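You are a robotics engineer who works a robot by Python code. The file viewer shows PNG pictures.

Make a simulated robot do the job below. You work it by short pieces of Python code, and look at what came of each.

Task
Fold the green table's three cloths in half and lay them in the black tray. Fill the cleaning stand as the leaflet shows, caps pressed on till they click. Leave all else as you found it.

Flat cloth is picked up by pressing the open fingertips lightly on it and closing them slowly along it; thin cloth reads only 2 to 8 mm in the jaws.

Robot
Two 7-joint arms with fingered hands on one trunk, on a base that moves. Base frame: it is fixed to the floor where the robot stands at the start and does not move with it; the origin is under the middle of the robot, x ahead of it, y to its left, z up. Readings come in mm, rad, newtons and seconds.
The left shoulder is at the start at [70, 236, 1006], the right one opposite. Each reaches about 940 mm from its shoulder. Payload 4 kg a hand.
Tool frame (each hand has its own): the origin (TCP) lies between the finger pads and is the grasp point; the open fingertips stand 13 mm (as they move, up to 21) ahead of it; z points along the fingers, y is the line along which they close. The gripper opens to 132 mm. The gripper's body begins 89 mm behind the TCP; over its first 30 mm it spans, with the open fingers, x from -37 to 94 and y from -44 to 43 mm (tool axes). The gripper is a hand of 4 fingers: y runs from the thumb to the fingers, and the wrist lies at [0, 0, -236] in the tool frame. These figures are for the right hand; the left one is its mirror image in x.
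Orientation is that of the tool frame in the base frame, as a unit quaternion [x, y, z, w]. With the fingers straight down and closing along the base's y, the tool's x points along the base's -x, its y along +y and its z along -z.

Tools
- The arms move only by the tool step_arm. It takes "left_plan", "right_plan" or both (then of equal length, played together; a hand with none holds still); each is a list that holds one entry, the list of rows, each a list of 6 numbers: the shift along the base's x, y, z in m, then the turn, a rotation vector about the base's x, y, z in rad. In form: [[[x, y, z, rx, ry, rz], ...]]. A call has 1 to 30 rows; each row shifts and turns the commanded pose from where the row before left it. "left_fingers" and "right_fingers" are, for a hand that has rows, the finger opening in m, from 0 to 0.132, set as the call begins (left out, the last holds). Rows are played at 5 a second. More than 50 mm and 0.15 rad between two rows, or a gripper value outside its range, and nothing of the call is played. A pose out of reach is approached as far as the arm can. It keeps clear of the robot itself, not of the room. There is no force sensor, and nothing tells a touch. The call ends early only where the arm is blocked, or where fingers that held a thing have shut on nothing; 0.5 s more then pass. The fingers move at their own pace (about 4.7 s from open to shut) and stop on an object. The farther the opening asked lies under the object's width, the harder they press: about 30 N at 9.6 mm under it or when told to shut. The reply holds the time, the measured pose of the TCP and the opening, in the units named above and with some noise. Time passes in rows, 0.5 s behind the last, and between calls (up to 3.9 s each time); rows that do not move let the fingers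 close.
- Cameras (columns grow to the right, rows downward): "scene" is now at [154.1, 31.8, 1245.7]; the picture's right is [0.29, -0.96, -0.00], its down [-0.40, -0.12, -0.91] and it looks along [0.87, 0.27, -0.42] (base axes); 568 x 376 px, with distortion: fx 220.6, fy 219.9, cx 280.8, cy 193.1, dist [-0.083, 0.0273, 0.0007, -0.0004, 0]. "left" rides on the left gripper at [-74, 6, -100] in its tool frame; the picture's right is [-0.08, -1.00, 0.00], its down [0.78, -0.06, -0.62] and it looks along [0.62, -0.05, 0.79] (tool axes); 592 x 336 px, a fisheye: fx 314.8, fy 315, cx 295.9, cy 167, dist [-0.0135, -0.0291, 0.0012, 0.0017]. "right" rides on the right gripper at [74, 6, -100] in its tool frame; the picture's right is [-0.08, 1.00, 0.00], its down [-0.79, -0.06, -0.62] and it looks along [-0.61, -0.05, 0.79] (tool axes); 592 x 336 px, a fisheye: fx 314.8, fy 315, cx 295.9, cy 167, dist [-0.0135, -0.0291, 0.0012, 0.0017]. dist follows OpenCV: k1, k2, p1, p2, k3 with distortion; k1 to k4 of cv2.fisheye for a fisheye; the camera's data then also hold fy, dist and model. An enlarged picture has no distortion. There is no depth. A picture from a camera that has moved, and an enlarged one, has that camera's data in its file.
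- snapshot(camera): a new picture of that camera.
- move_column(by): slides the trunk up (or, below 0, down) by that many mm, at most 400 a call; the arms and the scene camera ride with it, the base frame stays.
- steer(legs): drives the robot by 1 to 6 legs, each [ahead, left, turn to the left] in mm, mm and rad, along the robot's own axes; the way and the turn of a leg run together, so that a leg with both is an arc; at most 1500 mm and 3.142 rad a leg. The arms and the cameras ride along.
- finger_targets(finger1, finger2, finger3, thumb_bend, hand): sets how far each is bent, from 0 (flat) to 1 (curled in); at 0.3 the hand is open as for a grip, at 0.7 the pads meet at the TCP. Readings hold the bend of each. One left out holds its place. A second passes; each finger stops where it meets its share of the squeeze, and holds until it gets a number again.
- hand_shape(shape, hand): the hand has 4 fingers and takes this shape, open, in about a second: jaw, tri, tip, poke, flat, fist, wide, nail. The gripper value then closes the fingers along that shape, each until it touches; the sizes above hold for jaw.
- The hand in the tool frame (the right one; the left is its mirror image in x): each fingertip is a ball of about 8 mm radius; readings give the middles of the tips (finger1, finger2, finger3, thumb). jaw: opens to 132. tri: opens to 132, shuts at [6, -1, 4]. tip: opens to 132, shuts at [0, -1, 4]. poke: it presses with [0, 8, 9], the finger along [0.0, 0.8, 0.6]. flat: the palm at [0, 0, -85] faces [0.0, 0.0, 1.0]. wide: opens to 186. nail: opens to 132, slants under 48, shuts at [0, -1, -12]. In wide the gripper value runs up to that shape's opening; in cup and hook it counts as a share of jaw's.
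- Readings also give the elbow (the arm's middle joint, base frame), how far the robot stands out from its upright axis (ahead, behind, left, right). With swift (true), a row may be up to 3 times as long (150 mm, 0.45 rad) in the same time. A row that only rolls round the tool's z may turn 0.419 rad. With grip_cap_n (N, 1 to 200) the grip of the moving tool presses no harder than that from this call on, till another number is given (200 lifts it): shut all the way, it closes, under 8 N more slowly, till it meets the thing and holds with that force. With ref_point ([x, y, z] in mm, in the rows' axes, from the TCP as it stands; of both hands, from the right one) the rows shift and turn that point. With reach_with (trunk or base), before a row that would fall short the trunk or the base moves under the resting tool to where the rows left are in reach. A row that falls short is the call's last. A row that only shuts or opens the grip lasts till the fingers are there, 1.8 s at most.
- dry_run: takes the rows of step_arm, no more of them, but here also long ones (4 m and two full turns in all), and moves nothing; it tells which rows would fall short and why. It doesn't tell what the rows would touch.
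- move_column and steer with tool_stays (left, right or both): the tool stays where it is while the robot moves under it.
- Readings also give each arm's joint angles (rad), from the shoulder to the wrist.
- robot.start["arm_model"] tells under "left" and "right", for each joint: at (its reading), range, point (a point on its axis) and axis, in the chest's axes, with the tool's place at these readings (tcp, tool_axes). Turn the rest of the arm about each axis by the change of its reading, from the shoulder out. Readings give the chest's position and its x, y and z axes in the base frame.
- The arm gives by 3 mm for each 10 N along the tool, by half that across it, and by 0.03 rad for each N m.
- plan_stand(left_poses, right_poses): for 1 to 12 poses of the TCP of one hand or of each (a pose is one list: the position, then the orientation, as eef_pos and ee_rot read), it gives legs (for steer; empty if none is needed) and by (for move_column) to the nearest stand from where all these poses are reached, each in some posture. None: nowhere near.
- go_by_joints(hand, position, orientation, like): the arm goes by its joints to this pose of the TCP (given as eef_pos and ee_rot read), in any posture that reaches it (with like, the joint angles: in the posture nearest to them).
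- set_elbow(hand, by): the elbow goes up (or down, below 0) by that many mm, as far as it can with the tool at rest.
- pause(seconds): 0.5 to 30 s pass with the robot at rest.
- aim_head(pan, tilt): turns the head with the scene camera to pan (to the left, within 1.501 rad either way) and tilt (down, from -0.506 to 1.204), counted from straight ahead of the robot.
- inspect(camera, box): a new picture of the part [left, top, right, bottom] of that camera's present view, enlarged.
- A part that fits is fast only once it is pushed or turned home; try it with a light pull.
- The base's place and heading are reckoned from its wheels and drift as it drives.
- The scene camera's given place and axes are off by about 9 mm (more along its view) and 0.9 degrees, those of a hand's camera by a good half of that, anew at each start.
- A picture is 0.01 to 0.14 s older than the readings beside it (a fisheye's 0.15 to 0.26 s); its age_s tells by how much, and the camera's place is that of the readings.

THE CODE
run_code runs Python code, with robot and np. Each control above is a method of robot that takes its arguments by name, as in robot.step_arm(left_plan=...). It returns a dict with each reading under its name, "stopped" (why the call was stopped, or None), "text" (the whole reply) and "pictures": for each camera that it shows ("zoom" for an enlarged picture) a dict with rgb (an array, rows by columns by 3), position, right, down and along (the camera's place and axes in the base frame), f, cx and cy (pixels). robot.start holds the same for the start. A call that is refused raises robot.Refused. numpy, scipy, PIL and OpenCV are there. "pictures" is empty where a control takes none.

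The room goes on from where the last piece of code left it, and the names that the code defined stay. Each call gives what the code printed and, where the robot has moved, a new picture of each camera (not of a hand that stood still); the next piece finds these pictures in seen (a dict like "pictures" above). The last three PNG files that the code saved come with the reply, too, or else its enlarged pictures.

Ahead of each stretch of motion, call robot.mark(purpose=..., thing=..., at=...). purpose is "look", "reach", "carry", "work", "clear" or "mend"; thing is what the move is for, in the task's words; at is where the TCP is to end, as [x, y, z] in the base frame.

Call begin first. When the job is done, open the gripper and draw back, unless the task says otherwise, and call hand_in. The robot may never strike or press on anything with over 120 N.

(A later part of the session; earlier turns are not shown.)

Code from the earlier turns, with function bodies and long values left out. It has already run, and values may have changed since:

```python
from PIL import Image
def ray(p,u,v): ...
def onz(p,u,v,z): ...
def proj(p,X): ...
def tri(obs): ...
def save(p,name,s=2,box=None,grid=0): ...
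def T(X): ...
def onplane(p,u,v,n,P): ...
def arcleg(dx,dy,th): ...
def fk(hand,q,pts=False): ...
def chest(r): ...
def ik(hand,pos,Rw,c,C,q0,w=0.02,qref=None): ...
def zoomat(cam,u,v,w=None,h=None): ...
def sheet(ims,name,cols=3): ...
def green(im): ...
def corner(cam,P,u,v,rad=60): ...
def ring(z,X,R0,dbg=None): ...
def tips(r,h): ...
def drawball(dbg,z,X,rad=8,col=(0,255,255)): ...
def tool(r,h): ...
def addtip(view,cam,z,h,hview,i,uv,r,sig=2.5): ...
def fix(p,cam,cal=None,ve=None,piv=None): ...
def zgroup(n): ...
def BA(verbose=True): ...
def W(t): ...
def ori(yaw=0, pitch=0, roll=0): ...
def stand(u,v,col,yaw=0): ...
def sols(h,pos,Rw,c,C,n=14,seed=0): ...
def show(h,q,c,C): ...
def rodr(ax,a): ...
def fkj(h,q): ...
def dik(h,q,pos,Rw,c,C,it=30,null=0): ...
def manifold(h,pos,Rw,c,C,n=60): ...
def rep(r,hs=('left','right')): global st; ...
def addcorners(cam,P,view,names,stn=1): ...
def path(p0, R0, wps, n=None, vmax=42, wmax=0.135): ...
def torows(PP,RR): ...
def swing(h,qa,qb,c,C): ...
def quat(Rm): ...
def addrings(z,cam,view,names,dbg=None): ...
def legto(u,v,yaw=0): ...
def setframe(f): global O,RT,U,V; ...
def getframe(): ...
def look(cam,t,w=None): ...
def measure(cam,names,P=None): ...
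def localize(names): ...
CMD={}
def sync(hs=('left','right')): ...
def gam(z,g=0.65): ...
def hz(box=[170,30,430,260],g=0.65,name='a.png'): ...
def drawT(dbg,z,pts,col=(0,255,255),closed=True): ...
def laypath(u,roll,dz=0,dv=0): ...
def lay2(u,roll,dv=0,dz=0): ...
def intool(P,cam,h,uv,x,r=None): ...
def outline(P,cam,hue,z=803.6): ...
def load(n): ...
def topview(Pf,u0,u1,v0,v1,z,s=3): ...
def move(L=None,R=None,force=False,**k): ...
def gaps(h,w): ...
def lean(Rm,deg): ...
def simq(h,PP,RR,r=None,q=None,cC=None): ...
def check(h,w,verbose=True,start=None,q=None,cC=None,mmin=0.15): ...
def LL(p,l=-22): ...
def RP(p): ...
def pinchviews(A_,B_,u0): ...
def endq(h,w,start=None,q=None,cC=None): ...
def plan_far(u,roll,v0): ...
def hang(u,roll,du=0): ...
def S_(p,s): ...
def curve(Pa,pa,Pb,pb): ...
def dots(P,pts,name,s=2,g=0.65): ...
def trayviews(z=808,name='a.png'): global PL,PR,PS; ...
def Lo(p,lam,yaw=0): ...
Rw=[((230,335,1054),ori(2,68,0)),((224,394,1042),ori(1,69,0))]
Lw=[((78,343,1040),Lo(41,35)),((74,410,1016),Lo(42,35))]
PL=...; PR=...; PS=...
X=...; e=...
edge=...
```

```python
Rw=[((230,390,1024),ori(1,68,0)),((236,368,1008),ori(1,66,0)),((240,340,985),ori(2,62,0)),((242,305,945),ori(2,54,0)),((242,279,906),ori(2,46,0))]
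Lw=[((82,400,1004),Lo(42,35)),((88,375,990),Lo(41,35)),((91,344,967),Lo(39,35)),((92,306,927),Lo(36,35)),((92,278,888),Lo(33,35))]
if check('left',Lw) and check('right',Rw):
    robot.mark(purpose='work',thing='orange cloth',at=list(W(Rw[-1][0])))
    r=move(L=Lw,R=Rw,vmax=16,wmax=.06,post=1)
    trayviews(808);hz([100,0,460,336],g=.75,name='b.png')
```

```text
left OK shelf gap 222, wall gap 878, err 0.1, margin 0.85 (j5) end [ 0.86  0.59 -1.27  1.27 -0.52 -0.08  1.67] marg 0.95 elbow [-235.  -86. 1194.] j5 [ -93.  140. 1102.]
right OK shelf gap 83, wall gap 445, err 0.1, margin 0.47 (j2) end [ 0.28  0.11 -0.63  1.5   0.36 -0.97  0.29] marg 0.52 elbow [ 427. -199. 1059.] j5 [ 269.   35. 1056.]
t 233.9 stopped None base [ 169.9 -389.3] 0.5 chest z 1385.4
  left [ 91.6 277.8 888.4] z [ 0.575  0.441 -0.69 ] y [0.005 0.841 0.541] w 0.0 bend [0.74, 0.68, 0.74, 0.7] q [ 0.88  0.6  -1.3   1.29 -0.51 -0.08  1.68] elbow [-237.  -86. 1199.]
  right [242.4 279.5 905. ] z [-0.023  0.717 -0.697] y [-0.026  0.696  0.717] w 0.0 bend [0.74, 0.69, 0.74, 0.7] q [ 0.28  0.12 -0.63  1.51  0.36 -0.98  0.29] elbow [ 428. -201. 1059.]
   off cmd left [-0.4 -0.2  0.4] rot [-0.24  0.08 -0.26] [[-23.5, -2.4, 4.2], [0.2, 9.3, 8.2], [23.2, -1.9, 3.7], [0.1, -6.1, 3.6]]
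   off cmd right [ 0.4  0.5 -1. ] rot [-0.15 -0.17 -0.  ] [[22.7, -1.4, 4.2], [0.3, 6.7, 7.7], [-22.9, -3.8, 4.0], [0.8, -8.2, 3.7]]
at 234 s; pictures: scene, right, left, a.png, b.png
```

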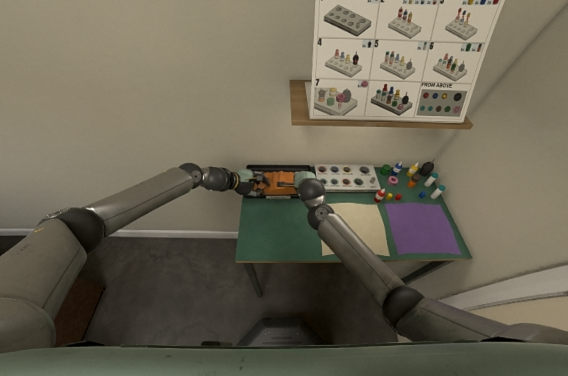

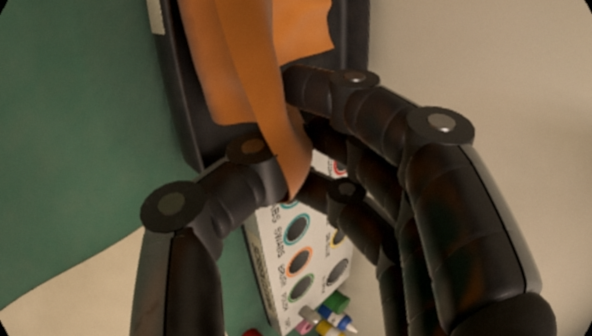

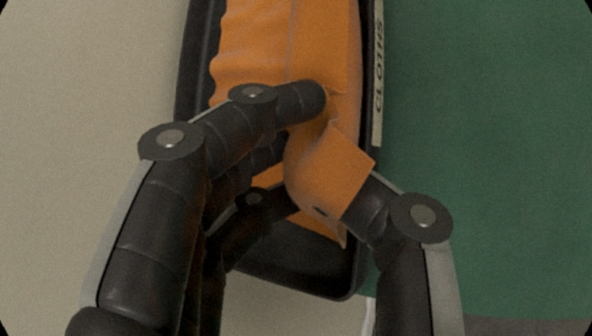

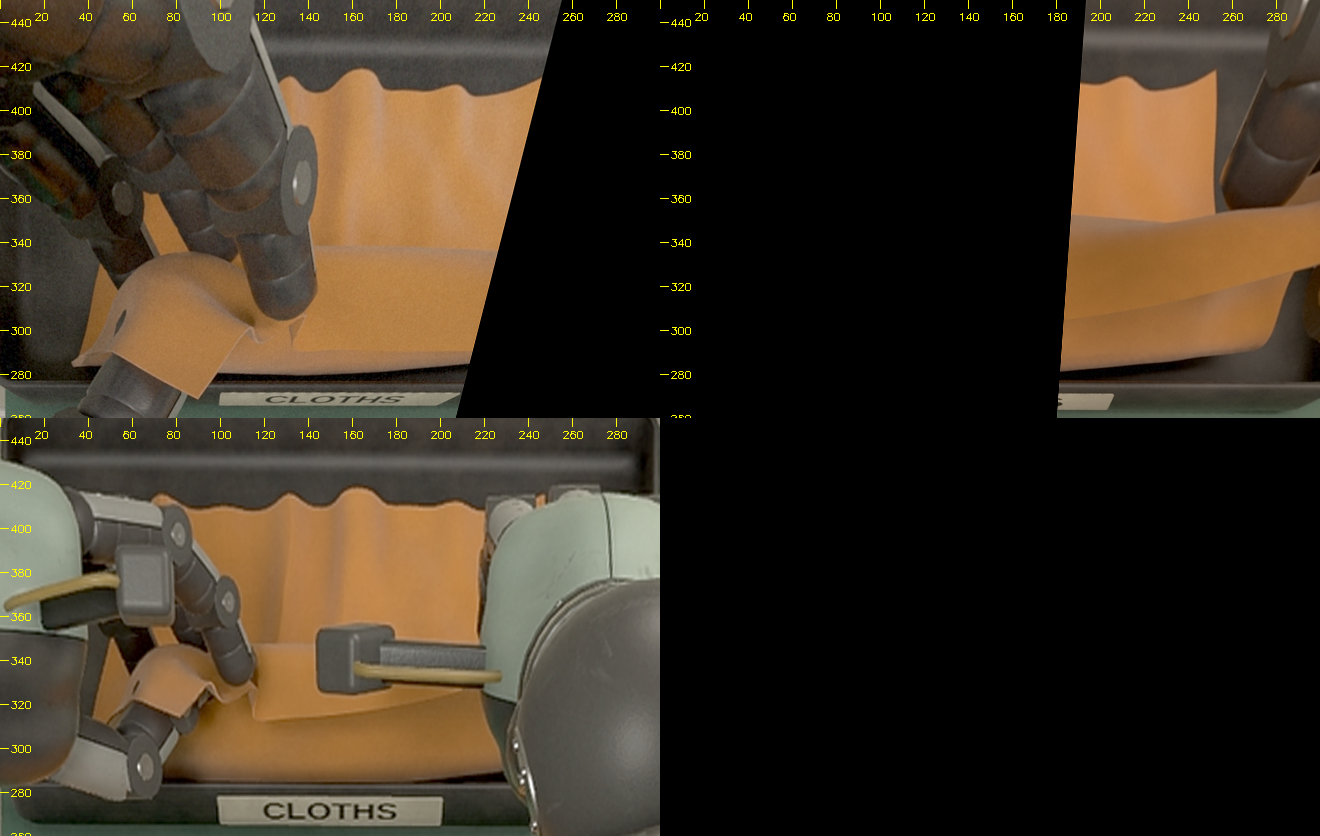

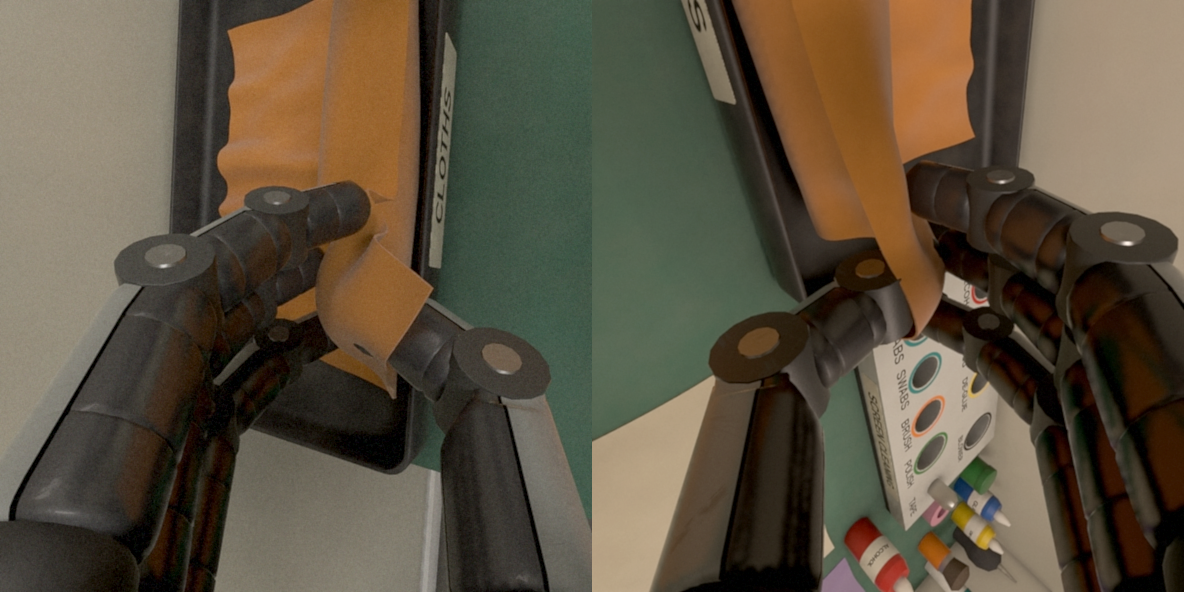

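```python
Rw=[((242,300,903),ori(2,42,0)),((241,332,879),ori(2,36,0)),((241,361,853),ori(2,32,0)),((241,381,835),ori(2,30,0))]
Lw=[((91,298,886),Lo(31,35)),((90,323,867),Lo(29,34)),((90,349,848),Lo(27,33)),((90,368,836),Lo(26,32))]
if check('left',Lw) and check('right',Rw):
    robot.mark(purpose='work',thing='orange cloth',at=list(W(Rw[-1][0])))
    r=move(L=Lw,R=Rw,vmax=16,wmax=.06,post=1)
    trayviews(812);hz([100,0,460,336],g=.75,name='b.png');save(gam(PS,.8),'c.png',1.8)
```

```text
left OK shelf gap 253, wall gap 878, err 0.1, margin 0.19 (j4) end [ 1.1   0.04 -2.18  0.23 -0.12  0.63  2.33] marg 0.19 elbow [ -54.  -21. 1211.] j5 [ -41.  220. 1067.]
right OK shelf gap 126, wall gap 451, err 0.1, margin 0.26 (j2) end [ 0.77 -0.14 -0.36  0.53  0.05 -0.81  0.32] marg 0.26 elbow [ 344.  -61. 1161.] j5 [ 266.  190. 1059.]
t 236.8 stopped None base [ 169.9 -389.3] 0.5 chest z 1384.5
  left [ 90.5 371.1 834.4] z [ 0.531  0.372 -0.761] y [-0.005  0.9    0.437] w 0.0 bend [0.74, 0.68, 0.74, 0.7] q [ 1.09  0.02 -2.05  0.18 -0.24  0.62  2.18] elbow [ -47.  -23. 1211.]
  right [240.8 381.9 833.5] z [-0.02   0.499 -0.867] y [-0.031  0.866  0.499] w 0.0 bend [0.74, 0.69, 0.74, 0.7] q [ 0.74 -0.14 -0.35  0.6   0.05 -0.84  0.31] elbow [ 347.  -69. 1153.]
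   off cmd left [ 0.5  3.1 -1.6] rot [-0.12 -0.22  0.21] [[-23.5, -2.4, 4.2], [0.2, 9.3, 8.2], [23.2, -1.9, 3.7], [0.1, -6.1, 3.6]]
   off cmd right [-0.2  0.9 -1.5] rot [-0.07  0.09  0.12] [[22.7, -1.4, 4.2], [0.3, 6.7, 7.7], [-22.9, -3.8, 4.0], [0.8, -8.2, 3.7]]
at 237 s; pictures: scene, right, left, a.png, b.png, c.png
```

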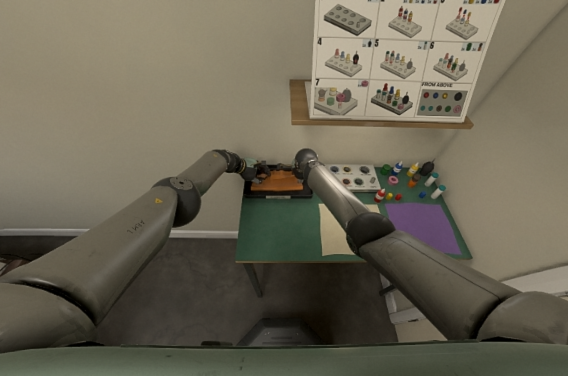

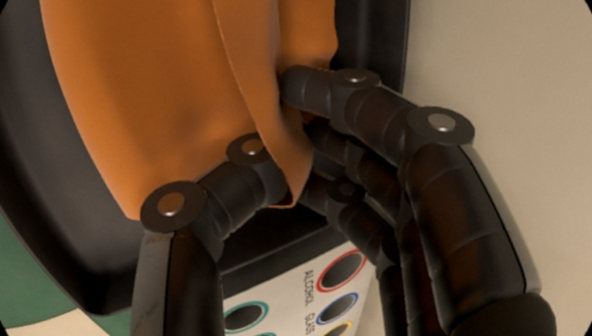

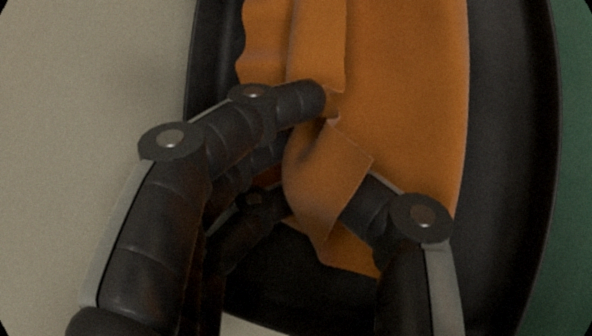

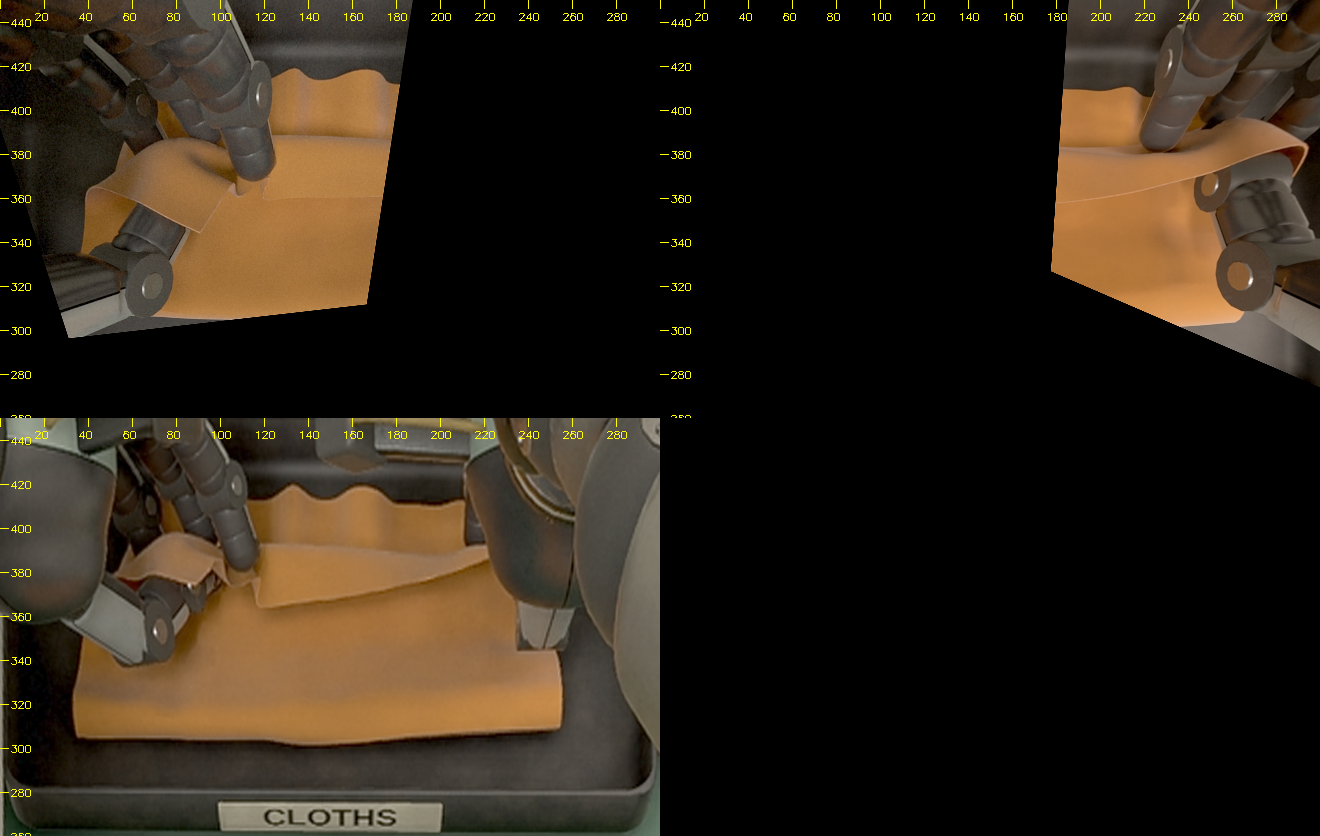

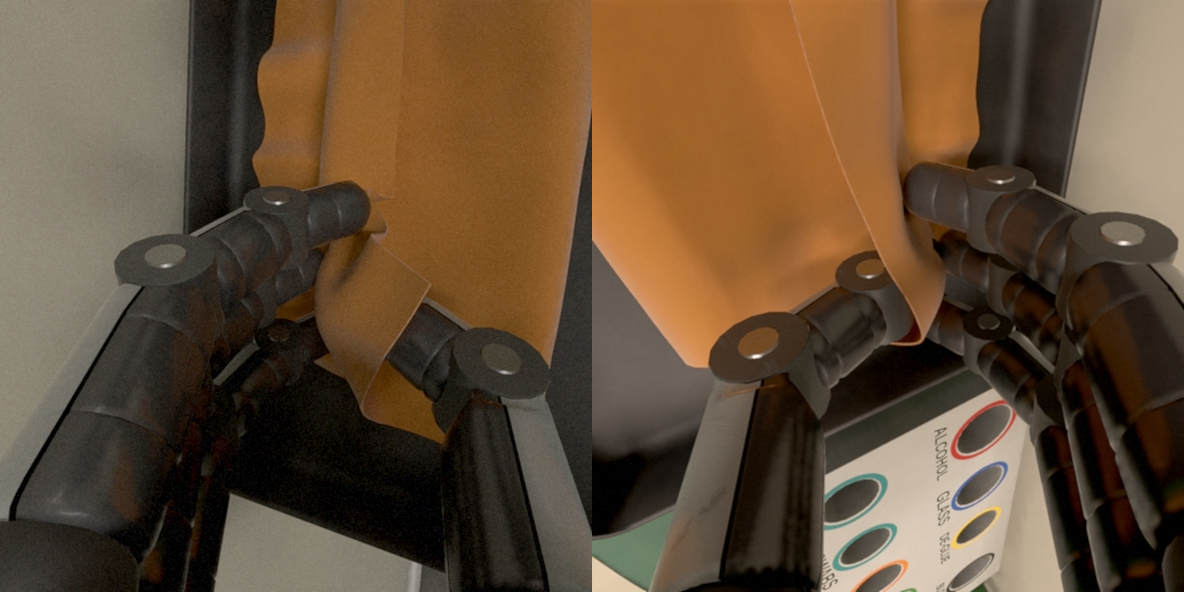

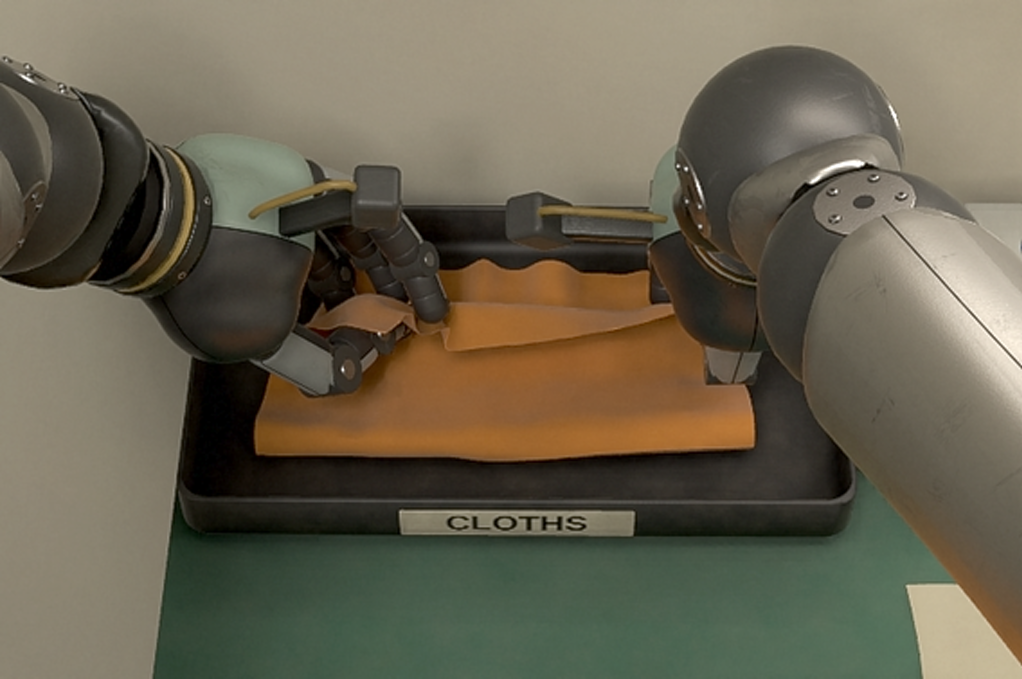

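```python
Rw=[((242,398,837),ori(2,35,0)),((243,412,841),ori(2,40,0)),((245,412,862),ori(2,42,0))]
Lw=[((86,388,838),Lo(34,32)),((82,408,842),Lo(42,31)),((78,410,864),Lo(45,30))]
if check('left',Lw) and check('right',Rw):
    robot.mark(purpose='clear',thing='orange cloth',at=list(W(Rw[-1][0])))
    r=move(L=Lw,R=Rw,vmax=12,wmax=.06,pre=3,lf=18,rf=18,cap=200)
    trayviews(812);hz([100,0,460,336],g=.75,name='b.png');save(gam(PS,.8),'c.png',1.8)
```

```text
left BAD shelf gap 253, wall gap 878, err 70.1, margin 0.09 (j4) end [ 1.11  0.21 -2.02  0.53  0.04  0.27  2.07] marg 0.50 elbow [-109.  -18. 1220.] j5 [ -62.  205. 1055.]
at 237 s; pictures: none, as the robot has not moved
```

```python
Lw=[((88,380,837),Lo(34,32)),((84,396,839),Lo(41,31)),((82,408,843),Lo(45,31)),((78,410,864),Lo(47,30))]
check('left',Lw,mmin=0.1);check('right',Rw)
move(L=Lw,R=Rw,vmax=12,wmax=.06,dry=True)
```

```text
left OK shelf gap 253, wall gap 878, err 0.9, margin 0.21 (j4) end [ 1.09  0.23 -1.92  0.55  0.02  0.24  1.96] marg 0.52 elbow [-115.  -22. 1214.] j5 [ -63.  201. 1049.]
right OK shelf gap 138, wall gap 524, err 0.0, margin 0.25 (j2) end [ 0.71 -0.11 -0.41  0.65  0.12 -0.67  0.31] marg 0.29 elbow [ 354.  -74. 1143.] j5 [ 268.  179. 1053.]
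9 rows every row is in reach
left fingertips at the last pose, as now bent (base frame): [[599.0, 452.0, 869.0], [584.0, 472.0, 866.0], [562.0, 474.0, 853.0], [580.0, 460.0, 858.0]]
right fingertips at the last pose, as now bent (base frame): [[721.0, 445.0, 857.0], [745.0, 453.0, 860.0], [767.0, 440.0, 856.0], [744.0, 439.0, 853.0]]
at 237 s; pictures: scene
```

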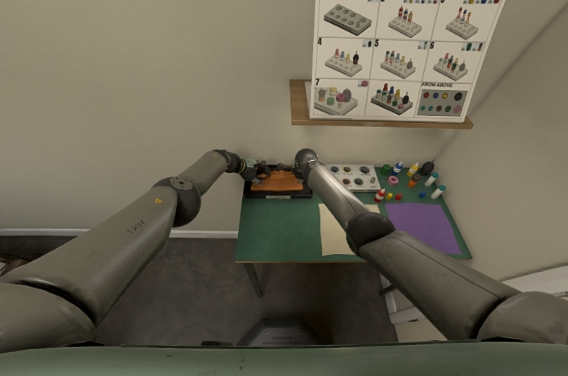

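```python
robot.mark(purpose='clear',thing='orange cloth',at=list(W(Rw[-1][0])))
r=move(L=Lw,R=Rw,vmax=12,wmax=.06,pre=3,lf=18,rf=18,cap=200)
trayviews(812);hz([100,0,460,336],g=.75,name='b.png');save(gam(PS,.8),'c.png',1.8)
```

```text
t 240.9 stopped None base [ 169.9 -389.4] 0.5 chest z 1384.7
  left [ 76.6 410.6 865.1] z [ 0.5    0.629 -0.595] y [0.005 0.685 0.729] w 17.0 bend [0.64, 0.64, 0.65, 0.65] q [ 1.1   0.25 -1.94  0.6   0.02  0.22  1.97] elbow [-123.  -23. 1220.]
  right [245.  412.4 861.8] z [-0.023  0.666 -0.746] y [-0.026  0.745  0.666] w 17.4 bend [0.65, 0.65, 0.65, 0.65] q [ 0.7  -0.11 -0.4   0.69  0.12 -0.68  0.3 ] elbow [ 356.  -80. 1139.]
   off cmd left [-1.4  0.6  1.1] rot [-0.23  0.22 -0.19] [[-23.3, 16.6, 6.7], [0.0, 16.8, 5.3], [23.9, 16.6, 4.8], [0.3, -19.4, 4.4]]
   off cmd right [ 0.   0.4 -0.2] rot [-0.23 -0.02  0.02] [[23.0, 16.8, 4.9], [0.5, 17.0, 4.5], [-22.8, 17.2, 5.6], [0.0, -17.5, 3.9]]
at 241 s; pictures: scene, right, left, a.png, b.png, c.png
```

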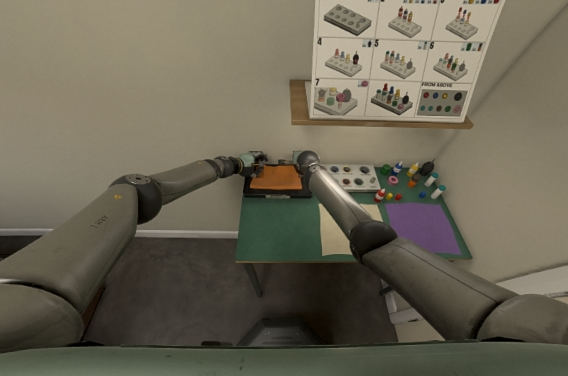

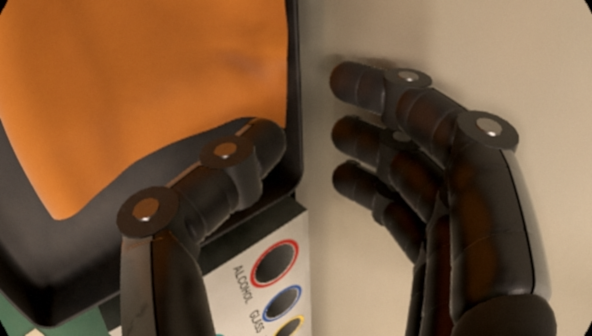

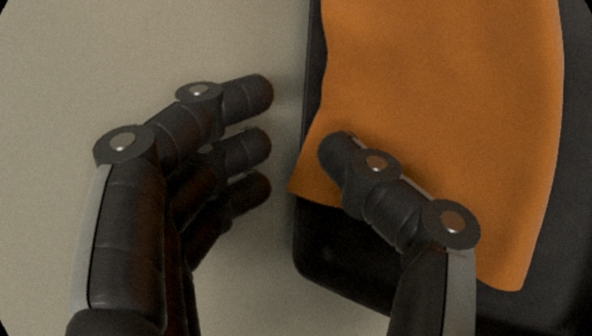

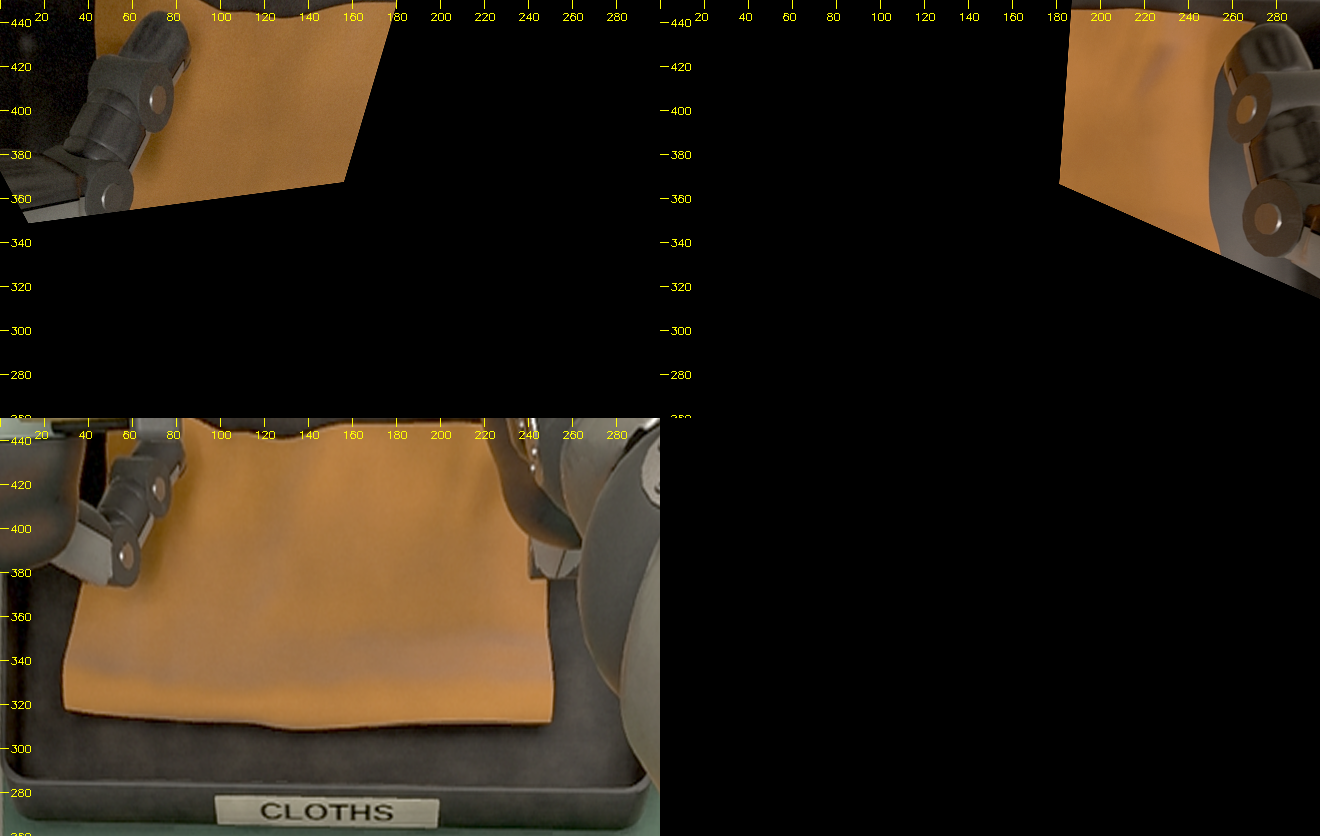

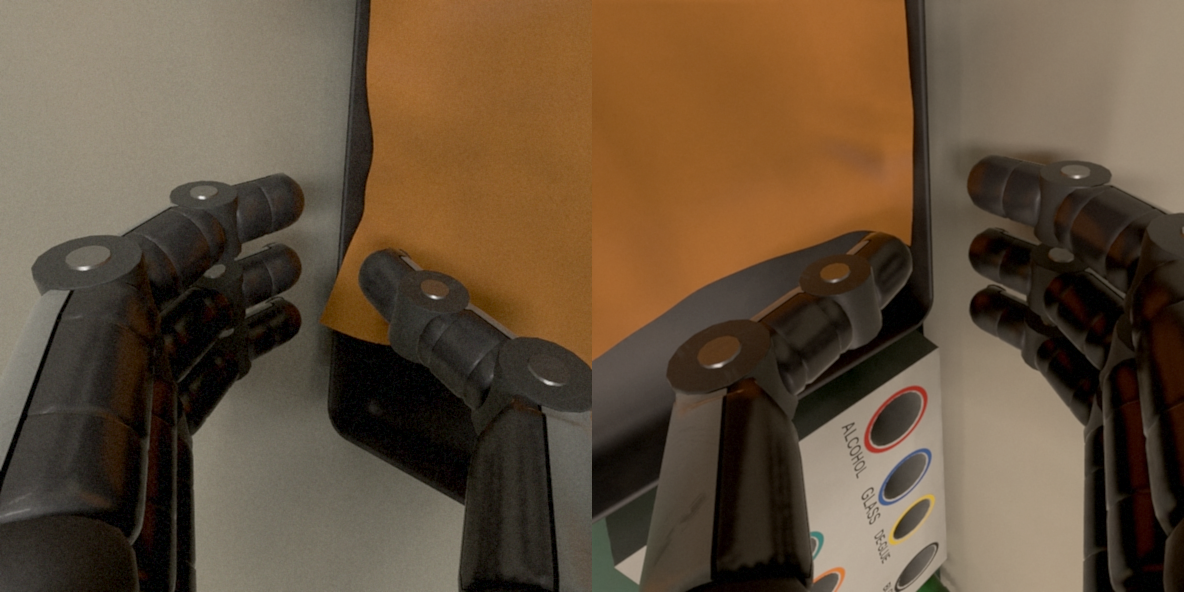

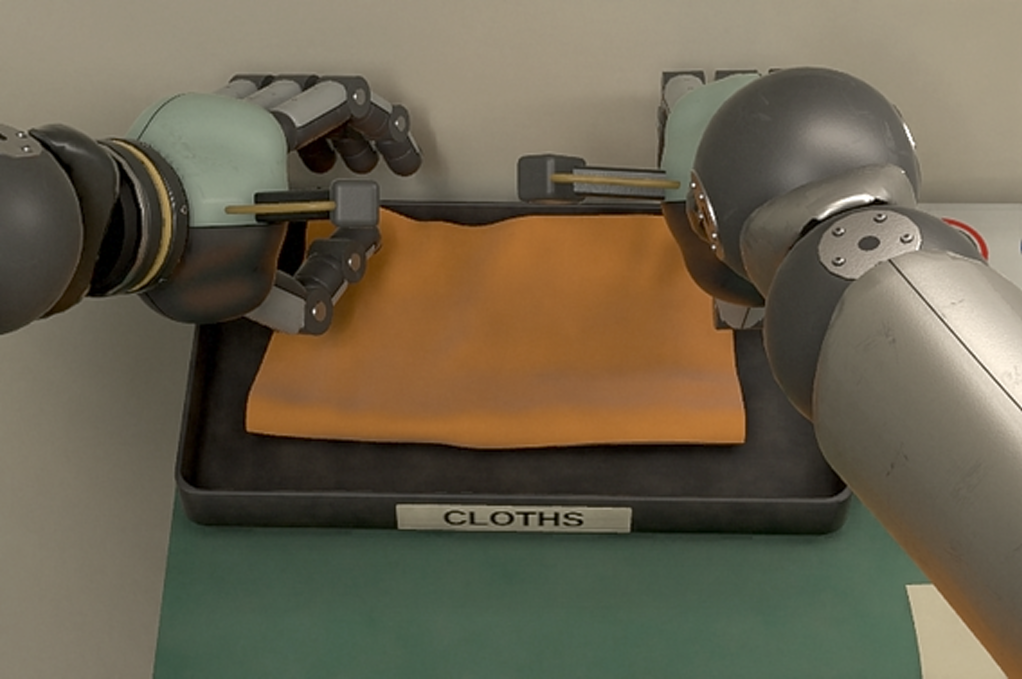

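```python
PS=look('scene',(150,380,815),75);PL=fix(robot.inspect(camera='left',box=[200,0,560,300])['pictures']['zoom'],'left');PR=fix(robot.inspect(camera='right',box=[0,0,340,260])['pictures']['zoom'],'right')
save(gam(PS,.7),'a.png',2,grid=50);save(gam(PL,.6),'b.png',1.7,grid=50);save(gam(PR,.7),'c.png',1.7,grid=50)
```

```text
at 241 s; pictures: a.png, b.png, c.png
```

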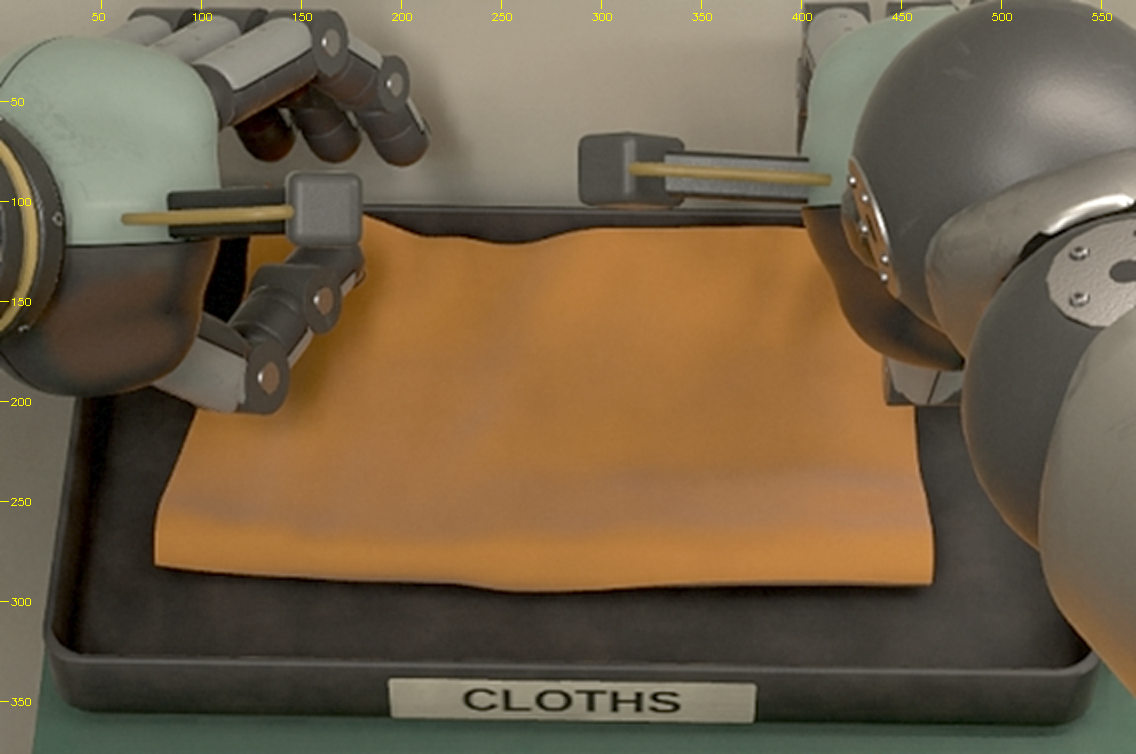

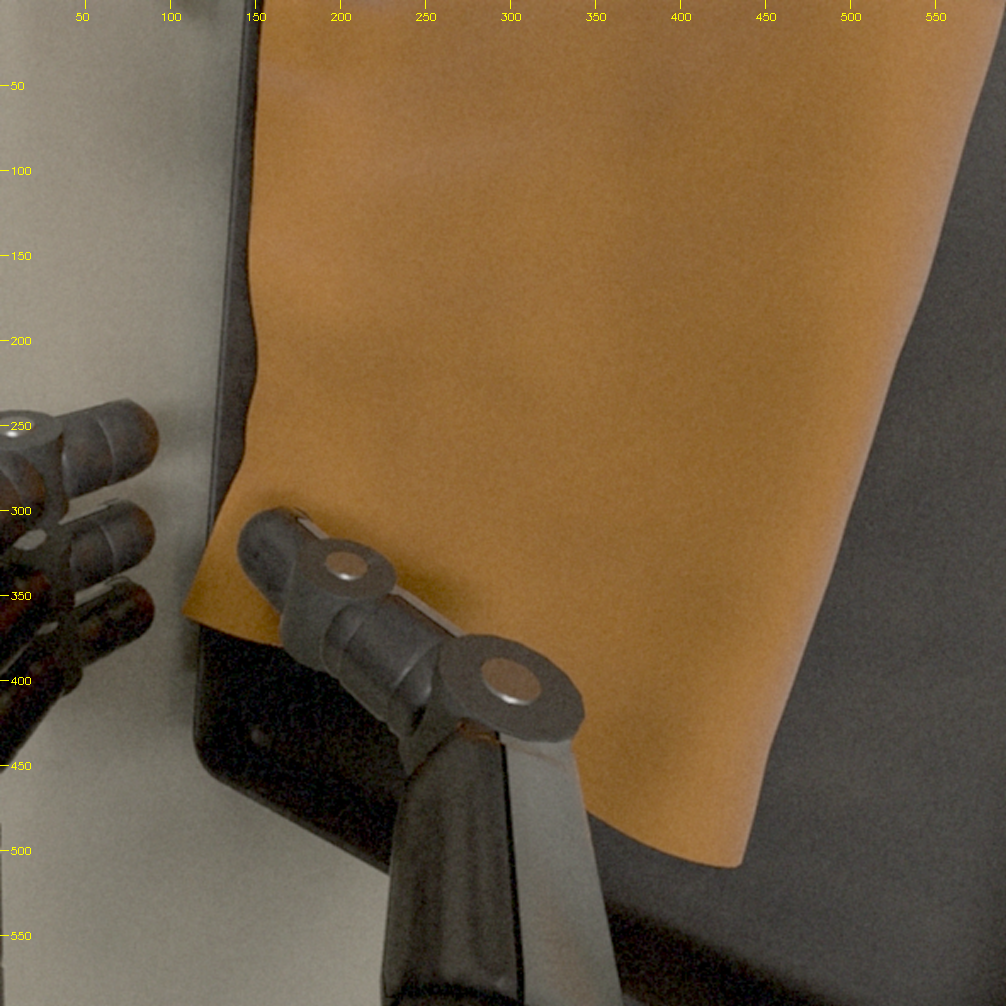

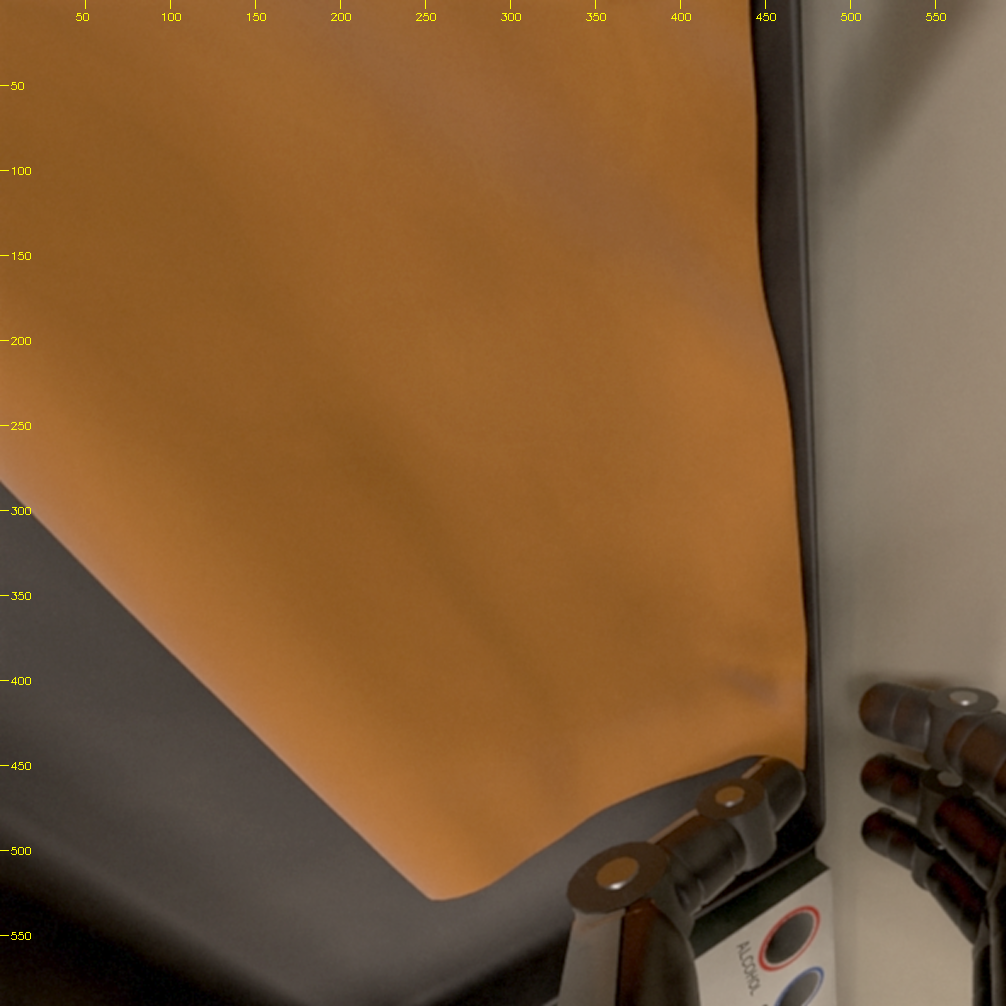

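```python
for nm,obs in dict(dip=[(PS,257,121),(PL,151,205),(PR,445,125)],foldL=[(PS,77,277),(PL,432,508)],foldR=[(PS,466,287),(PR,256,528)]).items():
    X,e=tri(obs);print(nm,T(X).round(1),e)
edge=[(181,107),(210,118),(232,118),(257,121),(295,114),(340,113),(400,113)]
print('L');curve(PL,[(152,30),(147,140),(151,205),(144,265),(130,300)],PS,edge)
print('R');curve(PR,[(441,10),(445,125),(453,190),(465,250),(473,360)],PS,edge)
for z in (826,830,834):print('left corner',z,T(onz(PL,107,361,z)).round(1))
for px in [(200,102),(400,105),(30,329),(280,333),(540,334)]: print('rim',T(onz(PS,*px,828)).round(1))
```

```text
dip [129.  426.2 829.8] [1.7, 1.3, 0.7]
foldL [ 29.4 319.1 815.1] [0.3, 0.3]
foldR [250.6 310.1 818.7] [0.8, 0.8]
L
[ 96.1 330.9 944.3] [0.8, 0.8]
[179.5 467.4 790.8] [0.0, 0.0]
[134.8 444.2 810.2] [0.0, 0.0]
[ 94.5 369.4 900.1] [0.0, 0.0]
[ 84.3 437.  829.2] [0.3, 0.3]
R
[103.1 434.7 821.7] [0.0, 0.0]
[126.3 429.3 825.6] [0.0, 0.0]
[145.2 420.9 838.2] [0.0, 0.0]
[157.4 435.4 824.7] [0.0, 0.0]
[202.2 435.6 825.3] [0.0, 0.0]
left corner 826 [ 49.4 454.5 826. ]
left corner 830 [ 50.7 450.4 830. ]
left corner 834 [ 51.9 446.3 834. ]
rim [ 95.5 441.9 828. ]
rim [216.4 439.7 828. ]
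rim [  9.1 273.6 828. ]
rim [145.7 271.1 828. ]
rim [287.4 270.7 828. ]
at 241 s; pictures: none, as the robot has not moved
```

```python
Rw=[((232,365,860),ori(2,33,0)),((225,344,848),ori(2,29,0)),((225,343,833.5),ori(2,28,0))]
Lw=[((77,375,862),Lo(35,30)),((77,353,848),Lo(30,30)),((77,352,833),Lo(29,30))]
Rw2=[((225,322,833.5),None)];Lw2=[((77,327,833),None)]
if check('left',Lw+Lw2) and check('right',Rw+Rw2):
    robot.mark(purpose='work',thing='orange cloth',at=list(W(Rw2[-1][0])))
    r=move(L=Lw,R=Rw,vmax=20,wmax=.08)
    A_=[robot.snapshot(camera=c)['pictures'][c] for c in ('left','right')];P0=look('scene',(150,380,815),75)
    r=move(L=Lw2,R=Rw2,n=5)
    B_=[robot.snapshot(camera=c)['pictures'][c] for c in ('left','right')];P1=look('scene',(150,380,815),75)
    sheet([gam(A_[0]),gam(A_[1]),gam(B_[0]),gam(B_[1])],'a.png',2);sheet([gam(P0),gam(P1)],'b.png',2)
```

```text
left OK shelf gap 275, wall gap 878, err 0.0, margin 0.52 (j4) end [ 1.16  0.36 -1.96  0.87 -0.23  0.2   2.1 ] marg 0.61 elbow [-162.  -20. 1241.] j5 [ -68.  185. 1072.]
right OK shelf gap 132, wall gap 522, err 0.0, margin 0.27 (j2) end [ 0.54 -0.11 -0.41  0.95  0.13 -1.03  0.28] marg 0.29 elbow [ 355. -120. 1104.] j5 [ 250.  136. 1048.]
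t 242.5 stopped None base [ 169.9 -389.3] 0.5 chest z 1384.7
  left [ 76.8 351.8 834.1] z [ 0.499  0.422 -0.757] y [-0.002  0.874  0.485] w 17.0 bend [0.64, 0.64, 0.65, 0.65] q [ 1.15  0.29 -1.93  0.72 -0.26  0.28  2.08] elbow [-138.  -18. 1236.]
  right [225.4 344.2 833.7] z [-0.017  0.47  -0.883] y [-0.033  0.882  0.47 ] w 17.4 bend [0.65, 0.65, 0.65, 0.65] q [ 0.61 -0.13 -0.39  0.84  0.11 -0.98  0.28] elbow [ 349. -103. 1119.]
   off cmd left [-0.2 -0.2  1.1] rot [0.04 0.02 0.16] [[-23.3, 16.6, 6.7], [0.0, 16.8, 5.3], [23.9, 16.6, 4.8], [0.3, -19.4, 4.4]]
   off cmd right [0.4 1.2 0.2] rot [0.04 0.   0.12] [[23.0, 16.8, 4.9], [0.5, 17.0, 4.5], [-22.8, 17.2, 5.6], [0.0, -17.5, 3.9]]
t 244.8 stopped None base [ 169.9 -389.3] 0.5 chest z 1384.7
  left [ 77.  327.9 835.8] z [ 0.497  0.419 -0.76 ] y [-0.001  0.876  0.482] w 17.2 bend [0.64, 0.64, 0.65, 0.64] q [ 1.16  0.38 -1.91  0.9  -0.26  0.18  2.07] elbow [-168.  -23. 1242.]
  right [224.1 322.5 833.5] z [-0.017  0.47  -0.883] y [-0.033  0.882  0.47 ] w 18.1 bend [0.65, 0.65, 0.65, 0.64] q [ 0.53 -0.11 -0.41  0.96  0.14 -1.03  0.27] elbow [ 356. -124. 1103.]
   off cmd left [0.  0.9 2.8] rot [-0.18  0.13  0.13] [[-23.3, 16.6, 6.7], [0.0, 16.8, 5.3], [23.9, 16.6, 4.8], [0.2, -18.7, 3.1]]
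   off cmd right [-0.9  0.5  0. ] rot [0.04 0.   0.12] [[23.0, 16.8, 4.9], [0.5, 17.0, 4.5], [-22.8, 17.2, 5.6], [-0.3, -18.0, 2.6]]
at 245 s; pictures: scene, right, left, a.png, b.png
```

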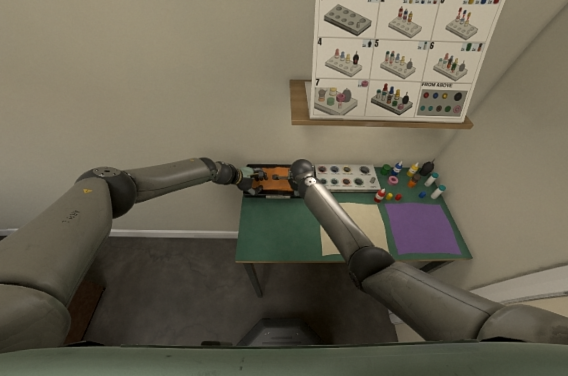

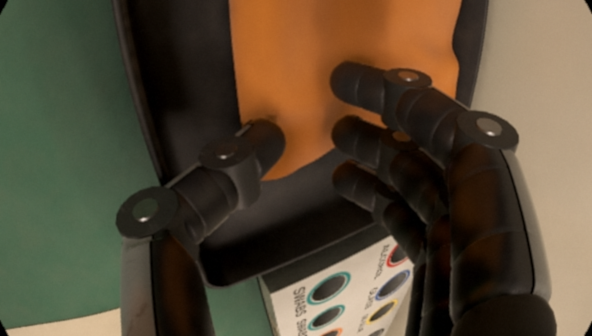

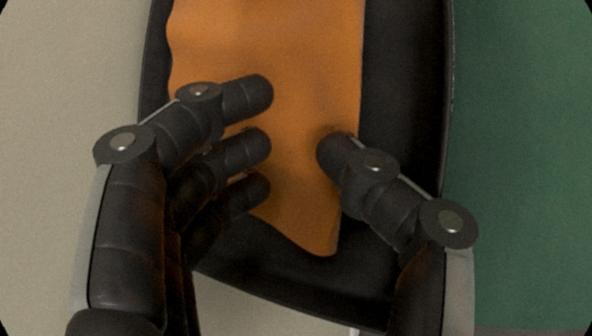

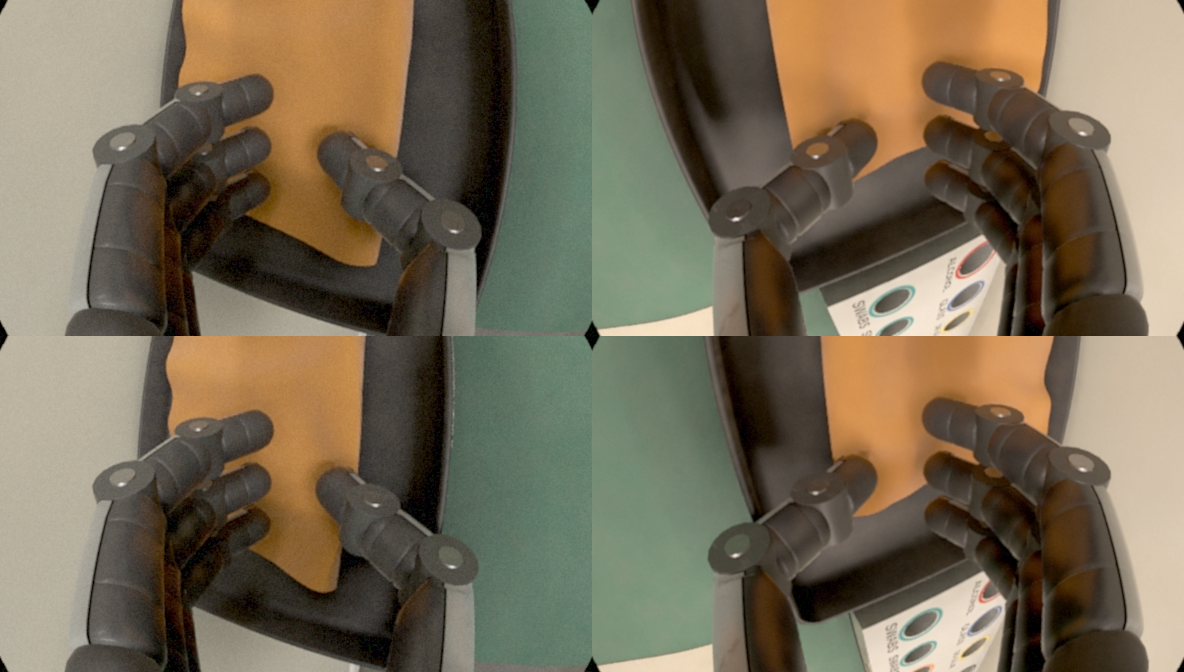

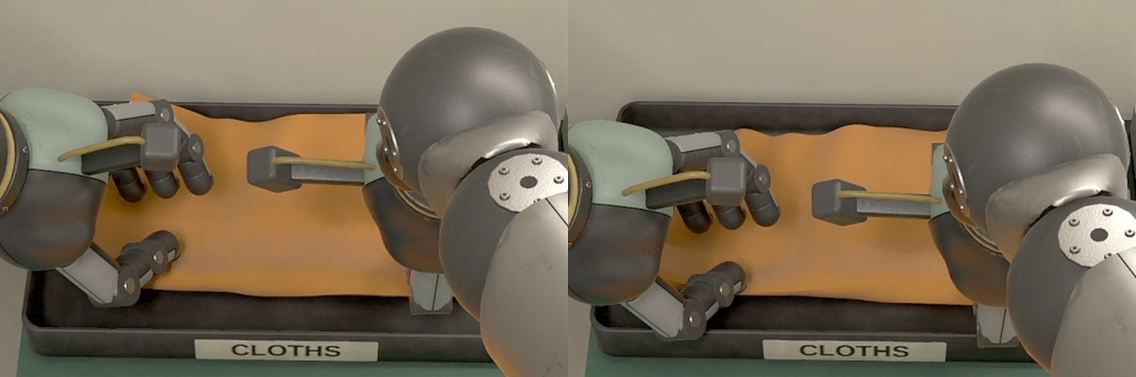

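```python
Lw=[((78,325,865),Lo(30,28)),((130,270,915),ori(-15,28,315)),((215,200,915),ori(-15,18,260)),((300,150,880),ori(-8,6,205)),((355,133,835),ori(0,-1,180)),((355,133,816),None)]
Rw=[((227,320,865),ori(2,28,0)),((310,265,915),ori(2,26,0)),((400,200,915),ori(2,16,0)),((475,150,880),ori(0,6,0)),((517,131,835),ori(0,1,0)),((517,131,816),None)]
check('left',Lw);check('right',Rw)
Lw_b=[((78,325,865),Lo(30,28)),((130,270,915),Lo(26,22)),((215,200,915),Lo(15,14)),((300,150,880),Lo(6,5)),((355,133,835),Lo(1,0)),((355,133,816),None)]
check('left',Lw_b)
```

```text
left BAD shelf gap 72, wall gap 569, err 212.8, margin 0.00 (j2) end [ 1.2  -0.4  -2.57  0.33 -0.55  0.81  0.17] marg 0.00 elbow [  86.  -39. 1247.] j5 [ 222.  167. 1112.]
right OK shelf gap 86, wall gap 361, err 0.1, margin 0.27 (j6) end [ 0.2   0.04  0.27  1.46 -0.09 -1.65 -0.17] marg 0.36 elbow [ 429. -222. 1051.] j5 [ 504.   50. 1045.]
left BAD shelf gap 96, wall gap 554, err 139.5, margin 0.00 (j2) end [ 0.73 -0.4  -0.63  0.47 -0.35 -1.28  1.1 ] marg 0.00 elbow [  87.  -95. 1168.] j5 [ 242.  111. 1055.]
at 245 s; pictures: none, as the robot has not moved
```

```python
Lw=[((77,326,868),Lo(30,28)),((72,270,905),ori(-10,26,318)),((70,210,905),ori(-6,15,255)),((73,160,885),ori(0,4,200)),((75,134,868),ori(0,-1.3,180))]
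Rw=[((227,321,868),ori(2,28,0)),((245,265,905),ori(2,22,0)),((250,205,905),ori(1,13,0)),((243,158,885),ori(0,5,0)),((237,131,868),ori(0,1.2,0))]
if check('left',Lw) and check('right',Rw):
    robot.mark(purpose='reach',thing='white cloth',at=list(W((517,131,868))))
    n=len(path(*CMD['left'],[(W(t),Rm) for t,Rm in Lw],vmax=42,wmax=.145)[0])-1;print(n)
    r=move(L=Lw,R=Rw,wmax=.145,lf=50,rf=50)
    PS=look('scene',(150,365,815),75);save(gam(PS,.7),'a.png',2,grid=50);Image.fromarray(topview(PS,0,300,260,450,815,s=3)).save('b.png')
```

```text
left OK shelf gap 148, wall gap 800, err 0.0, margin 0.22 (j3) end [ 1.59  0.17 -2.34  1.43 -0.82  0.14 -0.28] marg 0.23 elbow [-103.   24. 1370.] j5 [  78.  131. 1182.]
right OK shelf gap 83, wall gap 498, err 0.1, margin 0.24 (j6) end [ 0.26 -0.07 -0.41  1.52  0.16 -1.77  0.25] marg 0.24 elbow [ 370. -204. 1058.] j5 [ 256.   52. 1087.]
25
t 250.8 stopped None base [ 169.9 -389.4] 0.5 chest z 1385.3
  left [ 74.8 134.7 868.3] z [ 0.002 -0.022 -1.   ] y [ 0.006 -1.     0.022] w 49.1 bend [0.55, 0.55, 0.55, 0.55] q [ 1.54  0.22 -2.24  1.43 -0.9   0.08 -0.33] elbow [-116.   19. 1357.]
  right [236.6 132.2 867.4] z [ 0.     0.022 -1.   ] y [-0.004  1.     0.022] w 49.6 bend [0.55, 0.55, 0.55, 0.55] q [ 0.26 -0.07 -0.41  1.53  0.16 -1.77  0.26] elbow [ 371. -207. 1059.]
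   off cmd left [-0.2  0.7  0.3] rot [ 0.04 -0.08  0.34] [[-23.0, 32.7, 6.2], [0.0, 32.8, 6.1], [23.2, 33.0, 6.1], [-0.4, -35.3, 3.8]]
   off cmd right [-0.4  1.2 -0.6] rot [ 0.07 -0.03  0.22] [[22.3, 32.8, 4.8], [-0.1, 33.4, 5.2], [-23.7, 33.0, 4.4], [0.4, -33.5, 4.2]]
at 251 s; pictures: scene, right, left, a.png, b.png
```

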